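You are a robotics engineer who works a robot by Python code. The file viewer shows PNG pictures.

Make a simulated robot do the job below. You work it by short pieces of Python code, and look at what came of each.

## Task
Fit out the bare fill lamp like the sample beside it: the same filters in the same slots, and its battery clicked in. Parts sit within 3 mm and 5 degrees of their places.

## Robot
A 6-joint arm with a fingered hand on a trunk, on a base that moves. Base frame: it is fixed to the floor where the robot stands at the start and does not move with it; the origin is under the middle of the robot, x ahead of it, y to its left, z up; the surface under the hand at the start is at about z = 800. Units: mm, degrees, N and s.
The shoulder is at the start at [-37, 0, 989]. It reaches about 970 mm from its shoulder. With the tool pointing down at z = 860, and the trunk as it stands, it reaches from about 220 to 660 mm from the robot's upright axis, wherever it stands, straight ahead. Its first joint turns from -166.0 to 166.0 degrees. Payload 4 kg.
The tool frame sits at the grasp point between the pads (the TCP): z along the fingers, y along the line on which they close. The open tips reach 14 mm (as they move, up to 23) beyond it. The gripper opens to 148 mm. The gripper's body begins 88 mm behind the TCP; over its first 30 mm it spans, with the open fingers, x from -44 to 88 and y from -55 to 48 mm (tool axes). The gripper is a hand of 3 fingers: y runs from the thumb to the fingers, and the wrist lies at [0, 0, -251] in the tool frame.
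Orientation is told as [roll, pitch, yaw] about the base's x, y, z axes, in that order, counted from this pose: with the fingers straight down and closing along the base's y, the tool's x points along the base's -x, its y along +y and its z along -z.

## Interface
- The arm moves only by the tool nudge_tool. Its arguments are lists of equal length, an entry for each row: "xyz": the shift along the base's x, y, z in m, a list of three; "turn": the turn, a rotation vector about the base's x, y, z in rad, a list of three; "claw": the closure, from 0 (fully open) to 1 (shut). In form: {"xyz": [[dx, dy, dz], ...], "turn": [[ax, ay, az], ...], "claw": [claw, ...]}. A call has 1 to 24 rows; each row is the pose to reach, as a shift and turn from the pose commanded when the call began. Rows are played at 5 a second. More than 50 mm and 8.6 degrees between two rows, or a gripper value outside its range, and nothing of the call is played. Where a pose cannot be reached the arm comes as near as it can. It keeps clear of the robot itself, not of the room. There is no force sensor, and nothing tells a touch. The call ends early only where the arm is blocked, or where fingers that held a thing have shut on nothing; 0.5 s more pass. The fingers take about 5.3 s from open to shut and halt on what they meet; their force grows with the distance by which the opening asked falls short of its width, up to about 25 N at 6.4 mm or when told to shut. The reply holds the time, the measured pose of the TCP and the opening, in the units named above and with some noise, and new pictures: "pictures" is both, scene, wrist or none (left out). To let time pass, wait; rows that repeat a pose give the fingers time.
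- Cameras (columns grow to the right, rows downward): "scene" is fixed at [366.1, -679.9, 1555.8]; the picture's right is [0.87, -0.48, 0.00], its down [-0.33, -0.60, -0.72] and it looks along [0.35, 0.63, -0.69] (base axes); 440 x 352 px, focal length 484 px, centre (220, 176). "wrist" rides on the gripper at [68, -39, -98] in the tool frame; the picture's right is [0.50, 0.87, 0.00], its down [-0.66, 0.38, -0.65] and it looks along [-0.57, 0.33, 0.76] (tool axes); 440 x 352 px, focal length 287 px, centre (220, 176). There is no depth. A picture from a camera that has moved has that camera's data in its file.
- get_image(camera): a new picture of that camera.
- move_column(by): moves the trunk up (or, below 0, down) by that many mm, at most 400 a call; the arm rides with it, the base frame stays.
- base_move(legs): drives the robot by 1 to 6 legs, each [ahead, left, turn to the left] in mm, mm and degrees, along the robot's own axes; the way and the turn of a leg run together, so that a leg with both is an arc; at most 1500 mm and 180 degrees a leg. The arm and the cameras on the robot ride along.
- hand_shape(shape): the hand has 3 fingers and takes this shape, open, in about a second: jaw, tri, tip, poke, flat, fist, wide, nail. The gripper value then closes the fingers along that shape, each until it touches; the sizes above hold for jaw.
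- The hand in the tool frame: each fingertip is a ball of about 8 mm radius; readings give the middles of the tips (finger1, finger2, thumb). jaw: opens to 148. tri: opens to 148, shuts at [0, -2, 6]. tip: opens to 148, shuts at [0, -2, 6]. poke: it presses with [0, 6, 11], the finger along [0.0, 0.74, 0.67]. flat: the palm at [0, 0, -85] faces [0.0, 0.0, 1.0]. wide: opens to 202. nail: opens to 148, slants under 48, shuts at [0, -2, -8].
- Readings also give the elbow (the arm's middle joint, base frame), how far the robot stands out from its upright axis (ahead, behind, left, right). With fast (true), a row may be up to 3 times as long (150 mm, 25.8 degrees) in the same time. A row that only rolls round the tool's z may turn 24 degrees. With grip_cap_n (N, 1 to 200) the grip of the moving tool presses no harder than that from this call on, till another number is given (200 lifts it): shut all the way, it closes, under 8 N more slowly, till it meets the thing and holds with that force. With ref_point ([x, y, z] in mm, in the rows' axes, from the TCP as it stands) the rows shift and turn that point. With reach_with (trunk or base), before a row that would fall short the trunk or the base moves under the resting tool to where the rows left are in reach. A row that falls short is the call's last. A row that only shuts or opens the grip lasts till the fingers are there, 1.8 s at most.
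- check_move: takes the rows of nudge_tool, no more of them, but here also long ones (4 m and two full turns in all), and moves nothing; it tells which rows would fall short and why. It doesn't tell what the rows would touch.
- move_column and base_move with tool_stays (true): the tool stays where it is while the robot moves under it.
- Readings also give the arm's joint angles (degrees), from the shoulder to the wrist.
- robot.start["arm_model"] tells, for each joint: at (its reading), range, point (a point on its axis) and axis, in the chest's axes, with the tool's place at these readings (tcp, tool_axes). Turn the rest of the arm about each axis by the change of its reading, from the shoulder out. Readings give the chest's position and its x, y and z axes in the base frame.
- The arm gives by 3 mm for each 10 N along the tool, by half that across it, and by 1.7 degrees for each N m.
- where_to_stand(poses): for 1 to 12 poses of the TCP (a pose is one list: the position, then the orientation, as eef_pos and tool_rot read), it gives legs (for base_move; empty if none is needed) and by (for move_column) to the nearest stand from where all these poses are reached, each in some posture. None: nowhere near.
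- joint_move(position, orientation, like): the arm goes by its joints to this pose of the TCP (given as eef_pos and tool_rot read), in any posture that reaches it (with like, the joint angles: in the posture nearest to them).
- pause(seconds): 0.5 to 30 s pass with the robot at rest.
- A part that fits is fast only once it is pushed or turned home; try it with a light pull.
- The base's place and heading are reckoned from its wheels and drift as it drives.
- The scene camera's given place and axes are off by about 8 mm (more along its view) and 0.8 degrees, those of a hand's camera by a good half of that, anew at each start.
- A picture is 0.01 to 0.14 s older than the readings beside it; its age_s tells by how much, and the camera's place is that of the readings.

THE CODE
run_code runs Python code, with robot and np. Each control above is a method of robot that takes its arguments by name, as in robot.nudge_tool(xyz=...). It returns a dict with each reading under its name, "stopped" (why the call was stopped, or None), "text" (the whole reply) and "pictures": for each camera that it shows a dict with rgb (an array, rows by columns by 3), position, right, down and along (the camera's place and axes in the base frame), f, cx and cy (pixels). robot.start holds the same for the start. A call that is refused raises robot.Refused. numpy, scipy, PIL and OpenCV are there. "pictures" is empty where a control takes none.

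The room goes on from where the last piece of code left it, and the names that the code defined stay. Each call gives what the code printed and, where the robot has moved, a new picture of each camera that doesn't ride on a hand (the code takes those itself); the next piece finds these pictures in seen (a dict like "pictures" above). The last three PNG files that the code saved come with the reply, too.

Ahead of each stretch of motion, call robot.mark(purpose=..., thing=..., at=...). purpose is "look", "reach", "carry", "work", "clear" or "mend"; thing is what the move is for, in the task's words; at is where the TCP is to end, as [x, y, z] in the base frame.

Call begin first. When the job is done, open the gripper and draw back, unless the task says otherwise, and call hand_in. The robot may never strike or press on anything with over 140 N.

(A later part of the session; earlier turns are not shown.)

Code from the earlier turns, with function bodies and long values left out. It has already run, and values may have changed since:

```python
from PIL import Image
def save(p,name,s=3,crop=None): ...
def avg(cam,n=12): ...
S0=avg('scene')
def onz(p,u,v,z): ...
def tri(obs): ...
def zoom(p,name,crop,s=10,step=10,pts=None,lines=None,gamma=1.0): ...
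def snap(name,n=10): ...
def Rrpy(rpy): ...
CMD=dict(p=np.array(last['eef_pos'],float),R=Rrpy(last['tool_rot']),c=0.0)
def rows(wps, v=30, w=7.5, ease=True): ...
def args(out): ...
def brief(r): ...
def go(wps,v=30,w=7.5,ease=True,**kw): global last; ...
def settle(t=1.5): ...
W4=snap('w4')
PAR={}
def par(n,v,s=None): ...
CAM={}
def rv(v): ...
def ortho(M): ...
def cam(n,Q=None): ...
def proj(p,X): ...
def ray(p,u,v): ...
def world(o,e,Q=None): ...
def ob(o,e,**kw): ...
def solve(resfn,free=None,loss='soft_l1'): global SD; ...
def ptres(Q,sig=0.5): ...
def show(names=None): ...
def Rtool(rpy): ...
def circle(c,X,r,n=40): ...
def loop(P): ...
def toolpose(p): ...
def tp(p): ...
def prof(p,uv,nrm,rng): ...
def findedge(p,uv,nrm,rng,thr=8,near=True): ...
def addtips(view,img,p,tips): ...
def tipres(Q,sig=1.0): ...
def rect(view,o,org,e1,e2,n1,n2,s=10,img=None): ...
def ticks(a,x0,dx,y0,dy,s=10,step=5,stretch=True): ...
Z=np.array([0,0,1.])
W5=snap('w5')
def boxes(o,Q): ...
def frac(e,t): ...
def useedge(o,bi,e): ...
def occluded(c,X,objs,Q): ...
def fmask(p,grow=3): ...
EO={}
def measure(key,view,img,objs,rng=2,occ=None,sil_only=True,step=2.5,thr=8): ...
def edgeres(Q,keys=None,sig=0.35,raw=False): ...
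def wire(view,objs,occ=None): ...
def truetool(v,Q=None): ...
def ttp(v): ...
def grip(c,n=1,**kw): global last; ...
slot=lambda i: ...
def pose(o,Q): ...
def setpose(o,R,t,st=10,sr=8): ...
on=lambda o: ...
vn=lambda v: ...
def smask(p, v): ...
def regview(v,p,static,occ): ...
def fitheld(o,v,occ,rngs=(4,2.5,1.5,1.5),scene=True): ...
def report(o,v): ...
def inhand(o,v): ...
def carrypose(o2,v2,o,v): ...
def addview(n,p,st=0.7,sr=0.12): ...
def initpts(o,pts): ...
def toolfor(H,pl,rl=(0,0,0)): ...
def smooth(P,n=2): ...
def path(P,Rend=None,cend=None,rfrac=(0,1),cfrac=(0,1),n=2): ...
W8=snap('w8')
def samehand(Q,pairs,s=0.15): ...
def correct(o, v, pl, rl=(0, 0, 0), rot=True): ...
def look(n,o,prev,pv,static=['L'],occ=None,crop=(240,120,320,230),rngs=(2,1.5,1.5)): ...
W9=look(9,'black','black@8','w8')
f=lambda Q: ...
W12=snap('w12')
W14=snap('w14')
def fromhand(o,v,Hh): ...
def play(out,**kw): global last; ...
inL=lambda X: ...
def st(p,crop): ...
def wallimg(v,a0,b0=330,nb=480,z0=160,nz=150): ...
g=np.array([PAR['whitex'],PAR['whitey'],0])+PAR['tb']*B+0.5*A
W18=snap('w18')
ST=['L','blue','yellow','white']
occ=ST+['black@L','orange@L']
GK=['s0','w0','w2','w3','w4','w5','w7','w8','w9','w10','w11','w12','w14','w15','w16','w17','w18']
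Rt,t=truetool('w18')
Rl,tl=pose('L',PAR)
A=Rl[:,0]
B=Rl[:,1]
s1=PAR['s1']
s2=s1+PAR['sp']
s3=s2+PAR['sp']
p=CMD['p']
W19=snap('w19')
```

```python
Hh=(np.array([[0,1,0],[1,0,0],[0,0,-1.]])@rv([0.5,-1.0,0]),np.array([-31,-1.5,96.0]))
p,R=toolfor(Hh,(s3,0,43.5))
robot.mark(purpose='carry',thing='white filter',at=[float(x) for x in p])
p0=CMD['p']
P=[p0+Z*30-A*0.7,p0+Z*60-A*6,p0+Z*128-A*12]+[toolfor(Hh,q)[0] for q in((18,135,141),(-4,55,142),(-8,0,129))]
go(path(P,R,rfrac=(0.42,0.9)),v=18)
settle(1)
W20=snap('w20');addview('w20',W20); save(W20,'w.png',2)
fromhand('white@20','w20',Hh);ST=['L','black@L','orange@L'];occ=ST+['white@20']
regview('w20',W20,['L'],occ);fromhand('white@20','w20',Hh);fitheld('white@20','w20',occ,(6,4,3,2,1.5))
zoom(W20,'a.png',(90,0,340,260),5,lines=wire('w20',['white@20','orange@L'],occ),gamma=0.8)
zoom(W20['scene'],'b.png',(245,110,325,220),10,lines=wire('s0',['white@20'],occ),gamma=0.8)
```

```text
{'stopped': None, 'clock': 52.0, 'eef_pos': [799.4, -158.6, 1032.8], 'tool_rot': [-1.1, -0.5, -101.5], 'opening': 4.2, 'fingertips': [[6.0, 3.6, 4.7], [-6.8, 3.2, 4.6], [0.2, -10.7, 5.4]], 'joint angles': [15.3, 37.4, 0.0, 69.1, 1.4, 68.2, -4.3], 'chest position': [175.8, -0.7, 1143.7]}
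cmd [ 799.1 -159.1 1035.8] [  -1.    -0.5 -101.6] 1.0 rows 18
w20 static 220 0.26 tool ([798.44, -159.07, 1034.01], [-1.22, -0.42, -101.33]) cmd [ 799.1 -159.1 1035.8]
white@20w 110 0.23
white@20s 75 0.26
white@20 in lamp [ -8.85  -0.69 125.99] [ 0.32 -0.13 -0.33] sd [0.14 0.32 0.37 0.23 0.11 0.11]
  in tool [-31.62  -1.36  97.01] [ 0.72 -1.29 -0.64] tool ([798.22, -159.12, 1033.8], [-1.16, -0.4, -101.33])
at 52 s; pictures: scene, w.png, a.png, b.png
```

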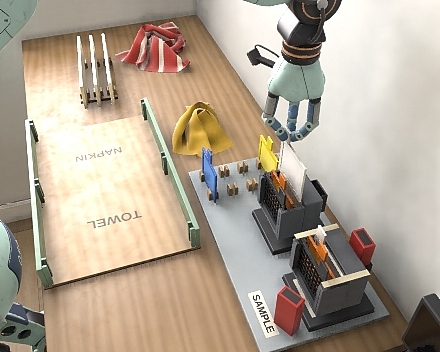

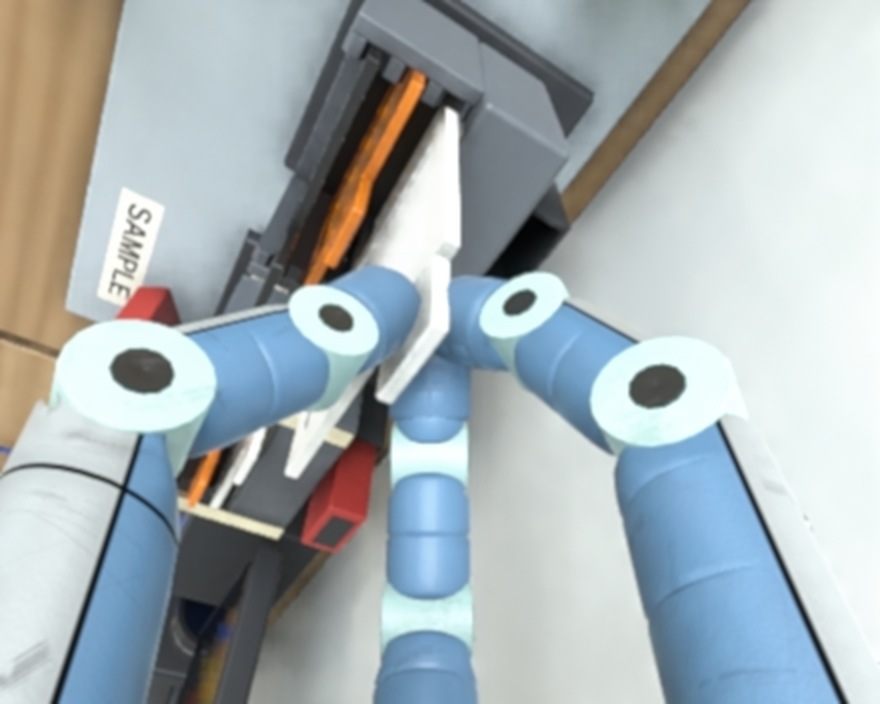

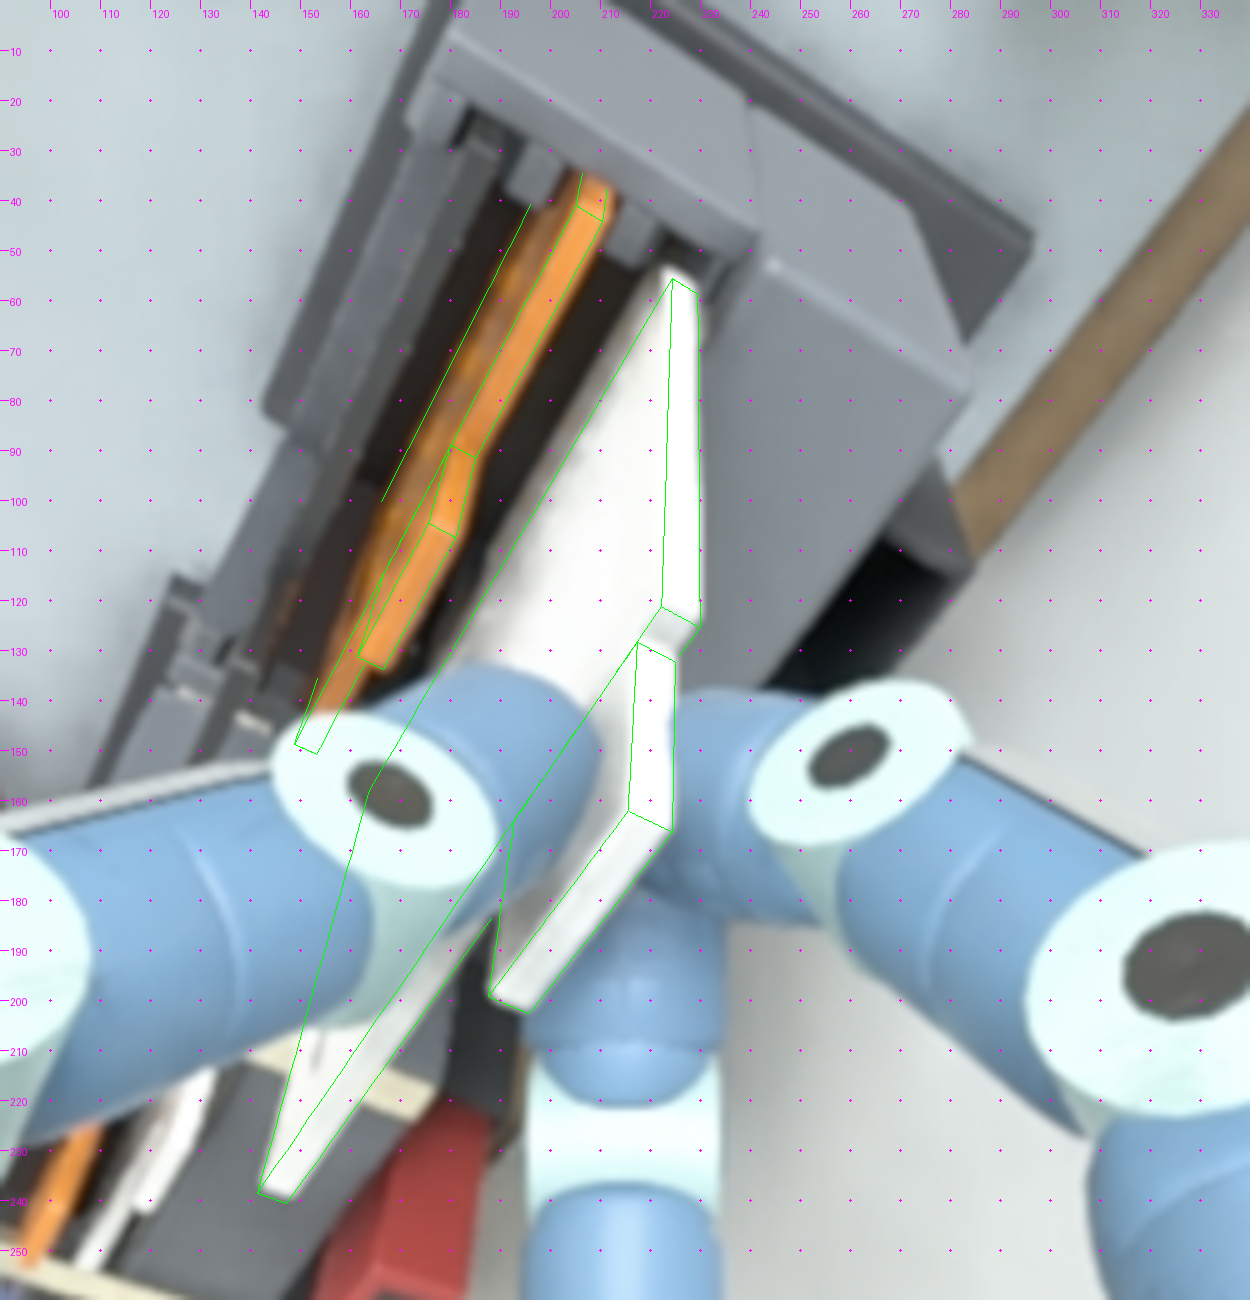

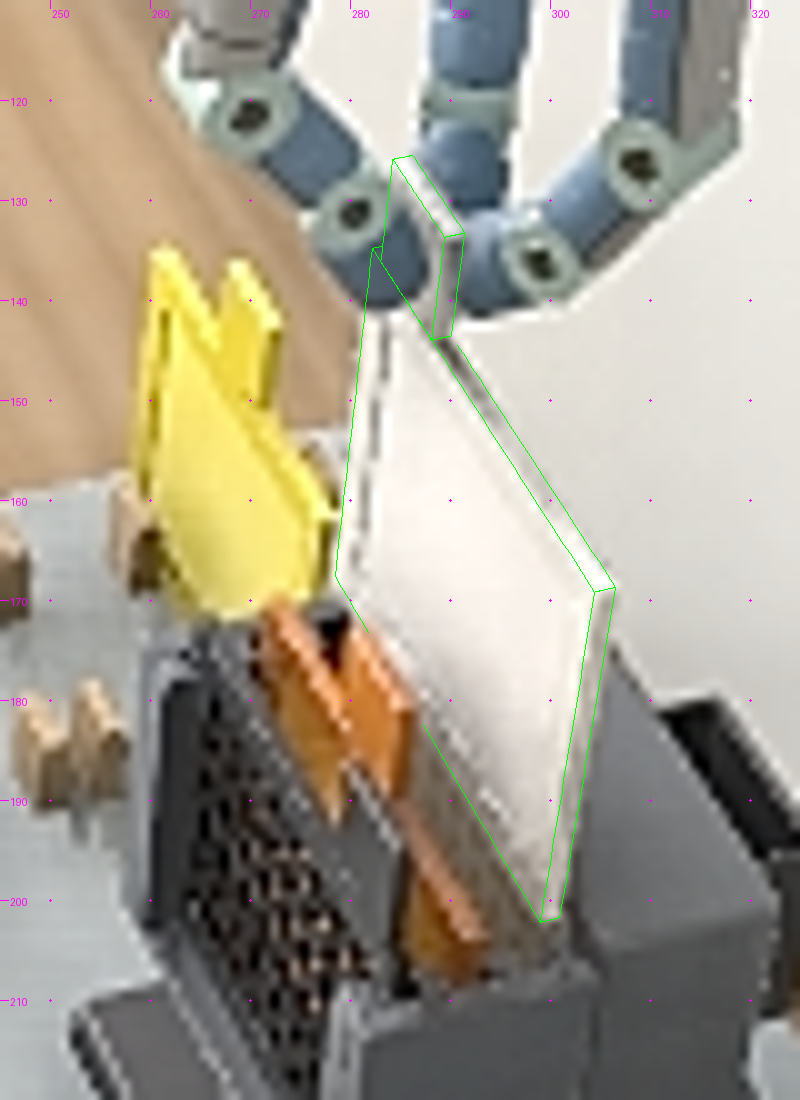

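```python
zoom(W20,'a.png',(190,25,255,90),16,step=5,gamma=0.8)
zoom(W20,'b.png',(190,25,255,90),16,step=5,lines=wire('w20',['white@20','L'],occ),gamma=0.8)
zoom(W18,'c.png',(200,25,255,80),16,step=5,lines=wire('w18',['white']),gamma=0.8)
```

```text
at 52 s; pictures: a.png, b.png, c.png
```

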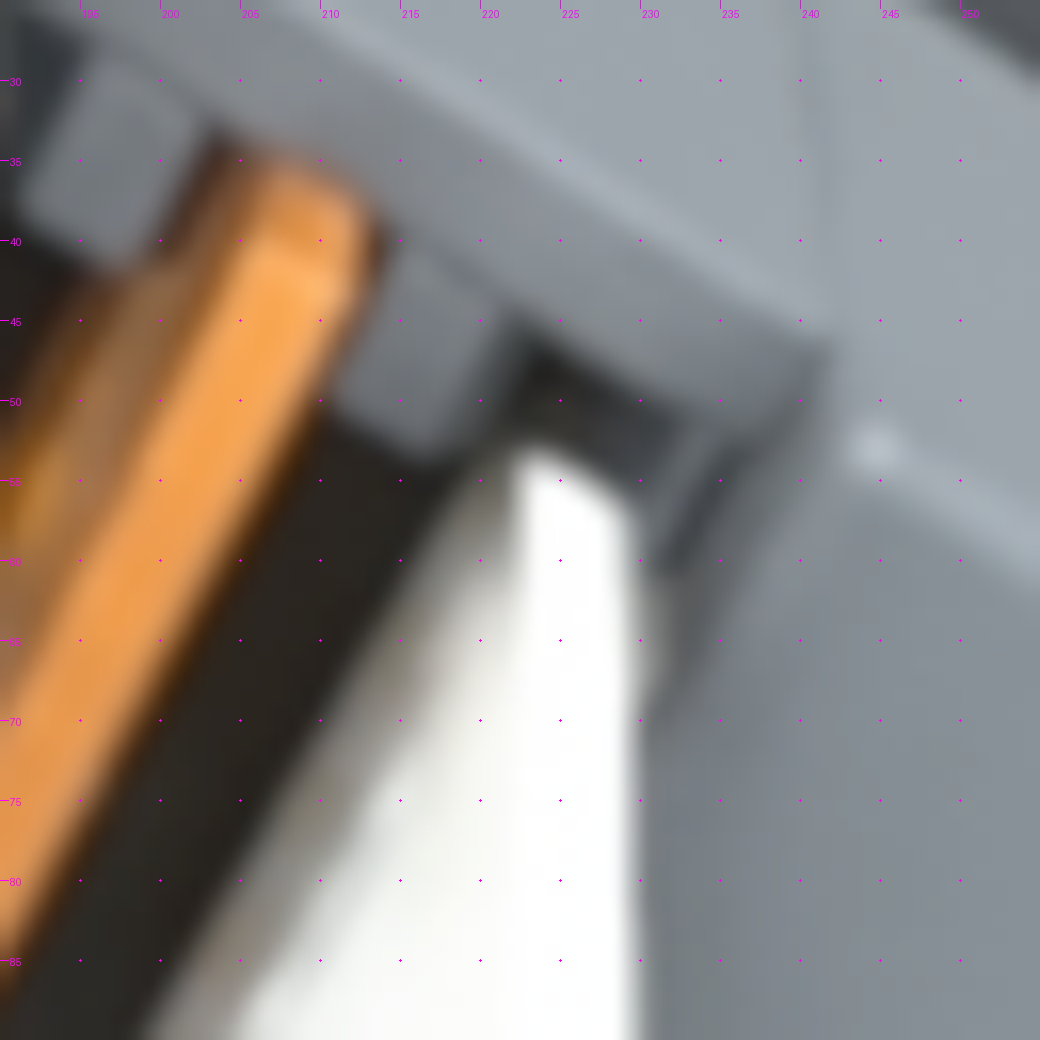

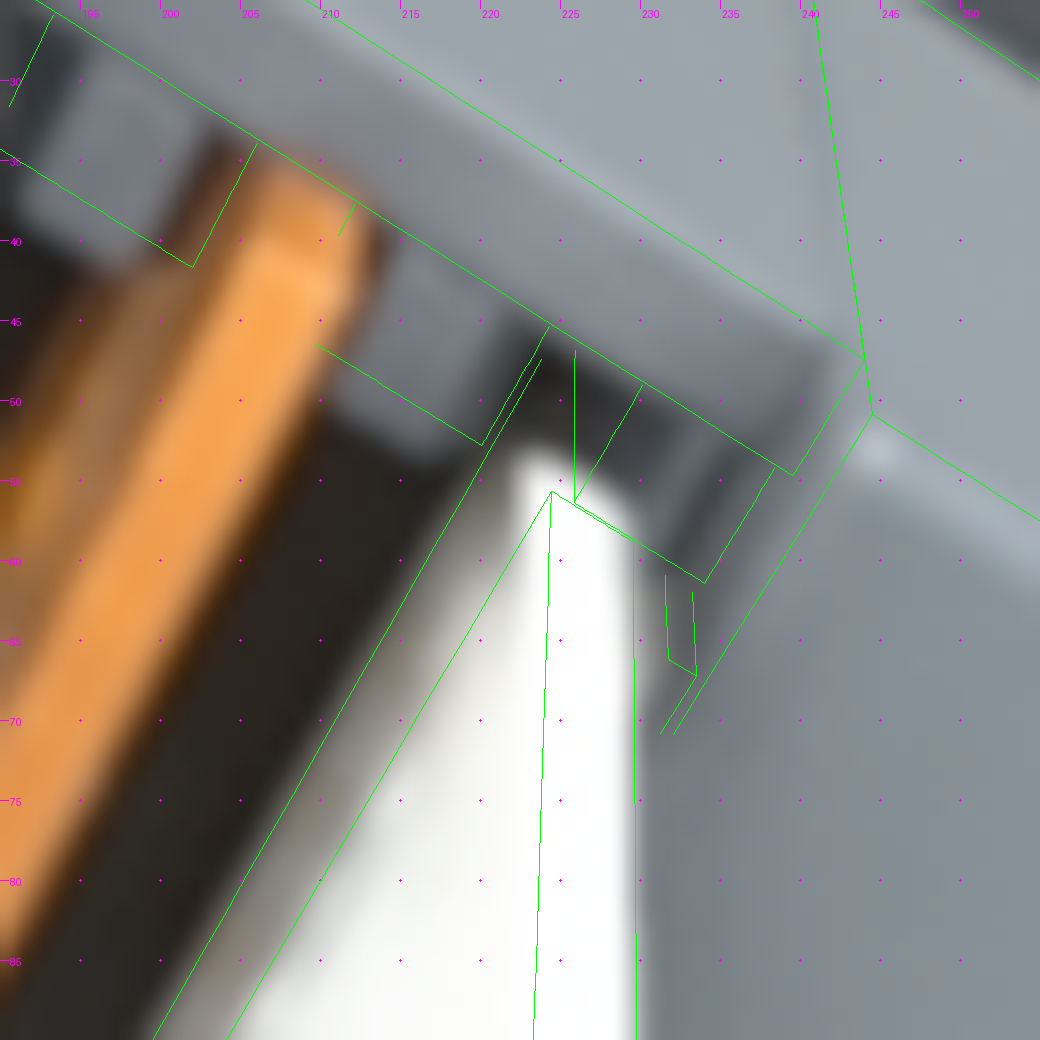

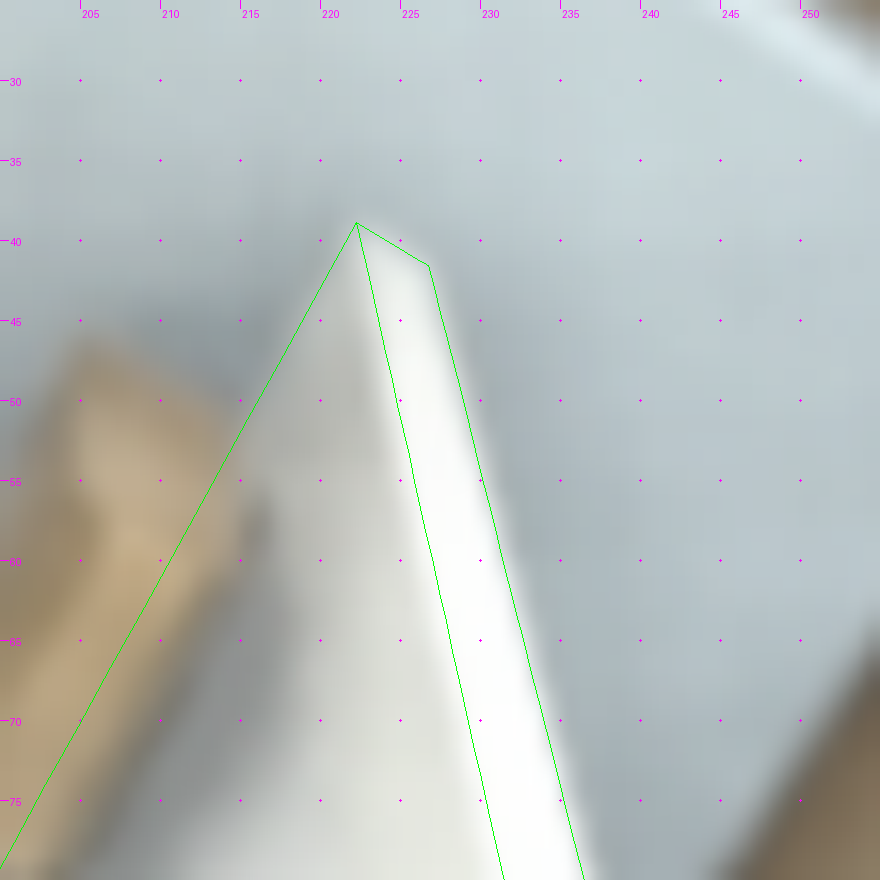

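```python
def dropbottom(key):
    out=[]
    for v,o,BI,F,UV,N,Wt in EO[key]:
        k=~((BI==0)&(F[:,2]==0));out.append((v,o,BI[k],F[k],UV[k],N[k],Wt[k]))
    EO[key]=out
def fitwhite(o,v,occ,pts=None):
    p=CAM[v];p['scene']['mask']=smask(p['scene'],v)
    for rng in(2,1.5,1.5):
        measure(o+'w',v,p,[o],rng,occ=occ,thr=5);dropbottom(o+'w');measure(o+'s','s0',p['scene'],[o],1.2,occ=occ,step=1.5)
        solve(lambda Q:np.concatenate([edgeres(Q,[v,o+'w',o+'s'])]+[(proj(cam(v,Q),world(o,e,Q))-uv)/0.15 for e,uv in pts or []]),on(o)+vn(v))
    report(o,v)
WP=[('0,W/2,0',(225.5,54.8))]
fitwhite('white@20','w20',occ,WP)
p,R=correct('white@20','w20',(s3-0.2,0,115.3));print(p-CMD['p'],R.as_euler('xyz',degrees=True))
go([(p,R,None)],v=4)
settle(1)
def lookw(n,prev,pv,pts=None):
    v=f'w{n}';p=snap(v);addview(v,p);o2=f'white@{n}';occ=ST+[o2]
    carrypose(o2,v,prev,pv);regview(v,p,['L'],occ);carrypose(o2,v,prev,pv);print('if unmoved in hand:');report(o2,v);fitwhite(o2,v,occ,pts)
    zoom(p,'a.png',(90,0,340,260),4,lines=wire(v,[o2],occ),gamma=0.8)
    zoom(p['scene'],'b.png',(245,110,335,230),8,lines=wire('s0',[o2],occ),gamma=0.8)
    zoom(p,'c.png',(190,25,255,90),12,step=5,gamma=0.8)
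    return p
W21=lookw(21,'white@20','w20',WP)
```

```text
white@20 in lamp [ -9.69   0.39 125.86] [ 0.92  0.64 -0.14] sd [0.15 0.16 0.29 0.14 0.13 0.1 ]
  in tool [-30.44  -2.39  97.06] [ 1.29 -0.6  -0.44] tool ([798.51, -159.32, 1033.72], [-1.24, -0.37, -101.32])
[ -0.3   1.3 -11. ] [  -0.4   -1.4 -101.5]
{'stopped': None, 'clock': 53.2, 'eef_pos': [799.6, -157.4, 1022.6], 'tool_rot': [-0.3, -1.1, -101.5], 'opening': 4.2, 'fingertips': [[6.0, 3.6, 4.7], [-6.8, 3.2, 4.6], [0.2, -10.7, 5.4]], 'joint angles': [14.8, 37.3, 0.0, 70.9, 0.6, 65.6, -3.4], 'chest position': [175.9, -0.8, 1143.7]}
cmd [ 798.8 -157.8 1024.7] [  -0.4   -1.4 -101.5] 1.0 rows 4
w21 static 221 0.3 tool ([798.81, -157.7, 1023.51], [-0.49, -1.17, -101.54]) cmd [ 798.8 -157.8 1024.7]
if unmoved in hand:
white@21 in lamp [ -8.57   0.71 116.04] [ 0.12 -0.12 -0.35] sd [0 0 0 0 0 0]
  in tool [-30.44  -2.39  97.06] [ 1.29 -0.6  -0.44] tool ([798.81, -157.7, 1023.51], [-0.49, -1.17, -101.54])
white@21 in lamp [ -8.33   0.67 115.83] [ 0.18 -0.16 -0.27] sd [0.15 0.16 0.29 0.14 0.12 0.1 ]
  in tool [-30.37  -2.27  97.06] [ 1.33 -0.67 -0.4 ] tool ([798.91, -157.88, 1023.31], [-0.51, -1.15, -101.5])
at 53 s; pictures: scene, a.png, b.png, c.png
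```

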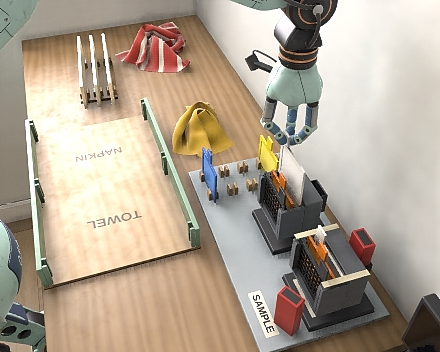

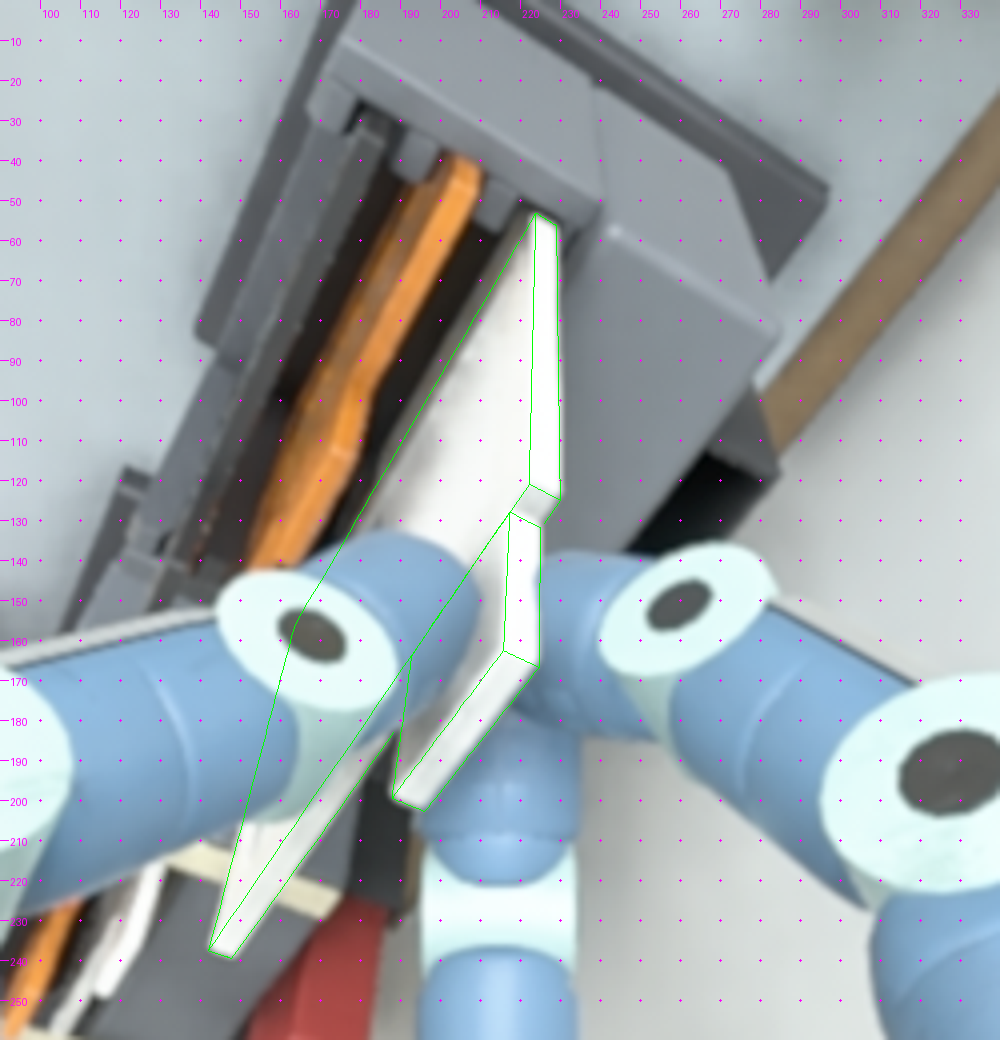

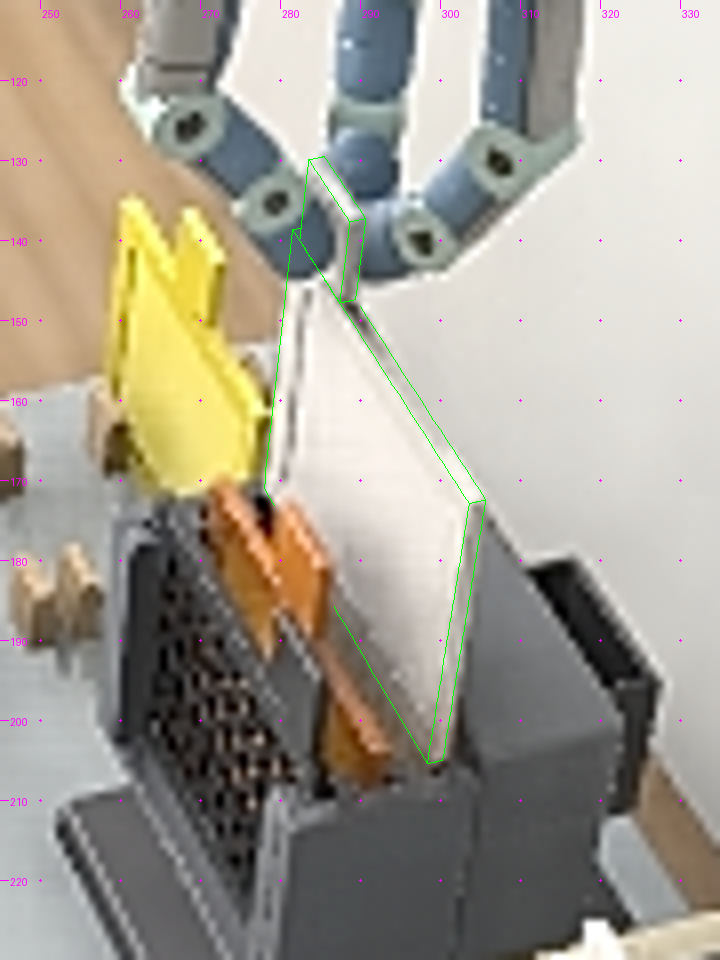

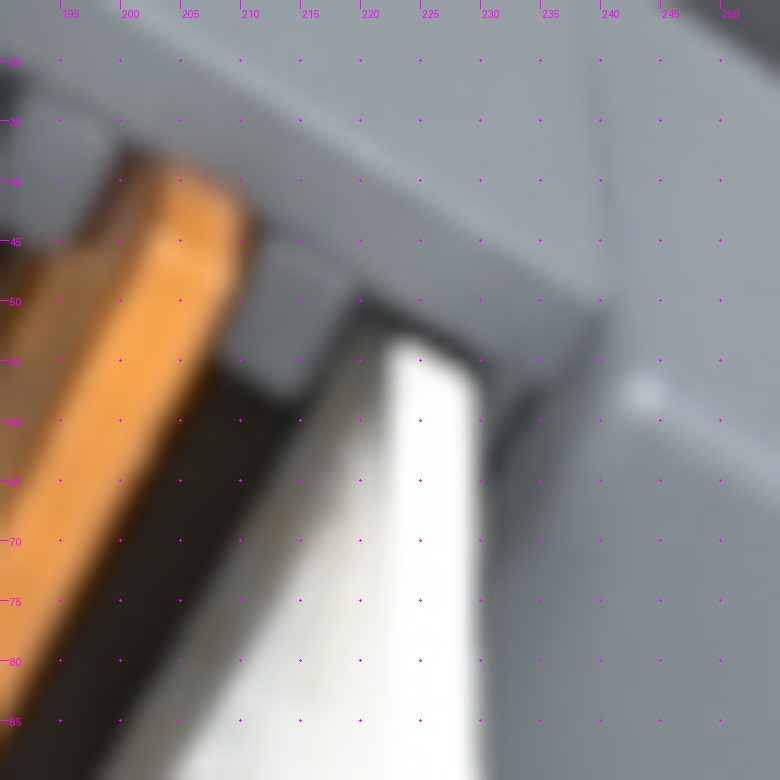

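```python
p,R=correct('white@21','w21',(s3-0.1,0.1,105.0),rot=False);print(p-CMD['p'])
play([(p+Z*dz,R,1.0) for dz in(10,7.5,4,0)])
settle(1)
W22=lookw(22,'white@21','w21')
```

```text
[ -0.8  -0.4 -10.8]
{'stopped': None, 'clock': 54.3, 'eef_pos': [798.7, -159.0, 1012.4], 'tool_rot': [-0.3, -1.1, -101.5], 'opening': 4.2, 'fingertips': [[6.0, 3.6, 4.7], [-6.8, 3.2, 4.6], [0.2, -10.7, 5.4]], 'joint angles': [14.8, 37.8, 0.0, 71.9, 0.6, 64.2, -3.5], 'chest position': [175.9, -0.8, 1143.7]}
cmd [ 798.  -158.3 1013.9]
w22 static 217 0.25 tool ([797.64, -158.3, 1013.33], [-0.45, -1.12, -101.54]) cmd [ 798.  -158.3 1013.9]
if unmoved in hand:
white@22 in lamp [ -9.41   0.05 105.84] [ 0.21 -0.23 -0.31] sd [0 0 0 0 0 0]
  in tool [-30.37  -2.27  97.06] [ 1.33 -0.67 -0.4 ] tool ([797.64, -158.3, 1013.33], [-0.45, -1.12, -101.54])
white@22 in lamp [ -8.8   -0.64 105.92] [-0.21 -0.6  -0.34] sd [0.17 0.37 0.35 0.24 0.16 0.11]
  in tool [-30.99  -1.74  96.88] [ 0.9  -1.08 -0.47] tool ([797.73, -158.42, 1013.24], [-0.48, -1.1, -101.51])
at 54 s; pictures: scene, a.png, b.png, c.png
```

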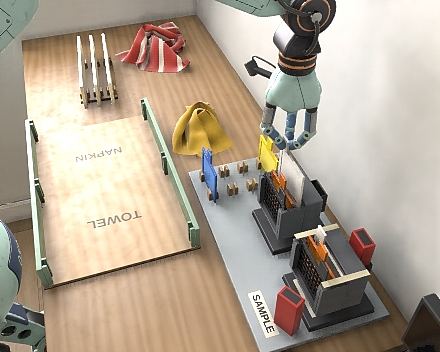

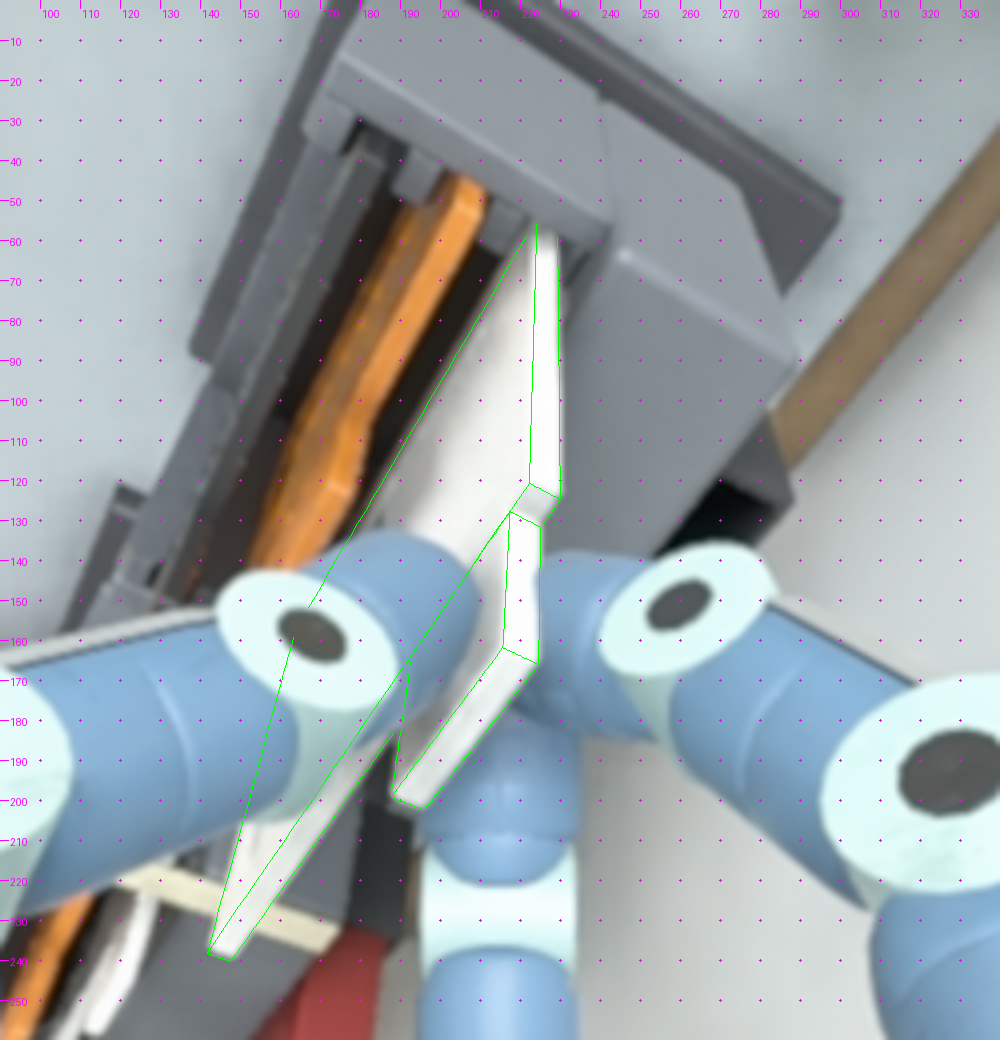

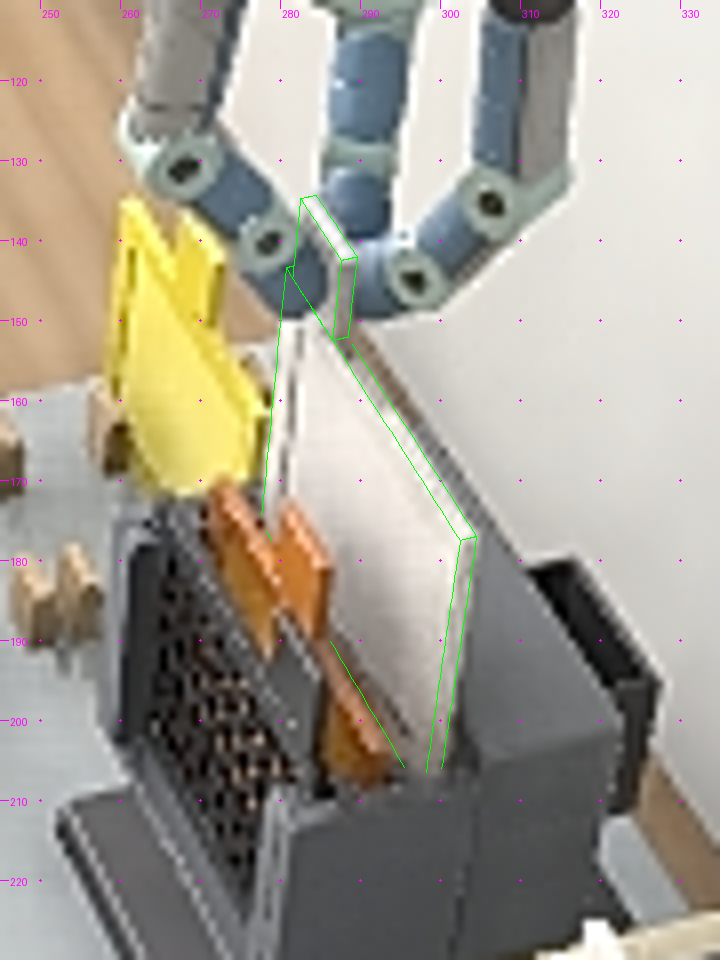

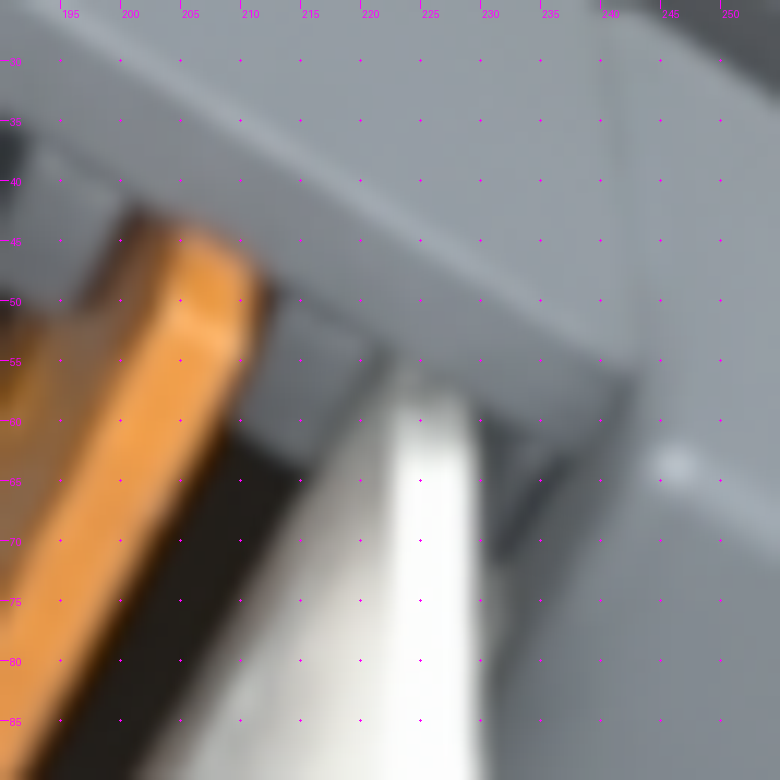

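```python
go([(CMD['p']-Z*63.2+0.1*B,None,None)],v=8)
settle(1)
W23=lookw(23,'white@22','w22')
def sheet(items,name,W=1500):
    ims=[]
    for it in items:
        p,crop,s=it[:3];kw=it[3] if len(it)>3 else {}
        zoom(p,'tmp.jpg',crop,s,**kw);ims.append(Image.open('tmp.jpg').copy())
    x=y=h=0;pos=[]
    for im in ims:
        if x+im.width>W: x=0;y+=h;h=0
        pos.append((x,y));x+=im.width;h=max(h,im.height)
    S=Image.new('RGB',(W,y+h))
    for im,q in zip(ims,pos): S.paste(im,q)
    S.save(name)
G=dict(gamma=0.5)
sheet([(W9,(305,58,385,135),9,G),(W14,(262,72,337,147),9,G),(W18,(70,220,140,310),8,G),(S0,(303,172,335,218),15,dict(gamma=0.5,step=5))],'b.png')
sheet([(W4,(70,215,125,300),8),(W5,(48,248,105,345),7),(W20,(140,210,200,285),9),(W8,(75,120,135,172),8),(S0,(345,222,382,275),12),(W19,(70,245,130,345),6,G)],'c.png')
```

```text
{'stopped': None, 'clock': 56.4, 'eef_pos': [799.1, -157.2, 950.3], 'tool_rot': [-0.3, -1.1, -101.5], 'opening': 4.2, 'fingertips': [[6.0, 3.6, 4.7], [-6.8, 3.2, 4.6], [0.2, -10.7, 5.4]], 'joint angles': [14.6, 42.0, 0.0, 74.9, 0.6, 56.9, -3.4], 'chest position': [175.7, -0.7, 1143.8]}
cmd [ 798.  -158.2  950.7] [  -0.4   -1.4 -101.5] 1.0 rows 9
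w23 static 308 0.38 tool ([797.84, -157.88, 951.09], [-0.51, -1.17, -101.57]) cmd [ 798.  -158.2  950.7]
if unmoved in hand:
white@23 in lamp [-8.88 -0.2  43.81] [-0.27 -0.58 -0.39] sd [0 0 0 0 0 0]
  in tool [-30.99  -1.74  96.88] [ 0.9  -1.08 -0.47] tool ([797.84, -157.88, 951.09], [-0.51, -1.17, -101.57])
white@23 in lamp [-7.66  0.65 43.72] [ 0.28 -1.23 -0.08] sd [0.43 0.68 0.38 0.26 0.3  0.15]
  in tool [-30.11  -0.53  96.87] [ 1.45 -1.72 -0.16] tool ([797.8, -157.92, 951.02], [-0.49, -1.16, -101.56])
at 56 s; pictures: scene, a.png, b.png, c.png
```

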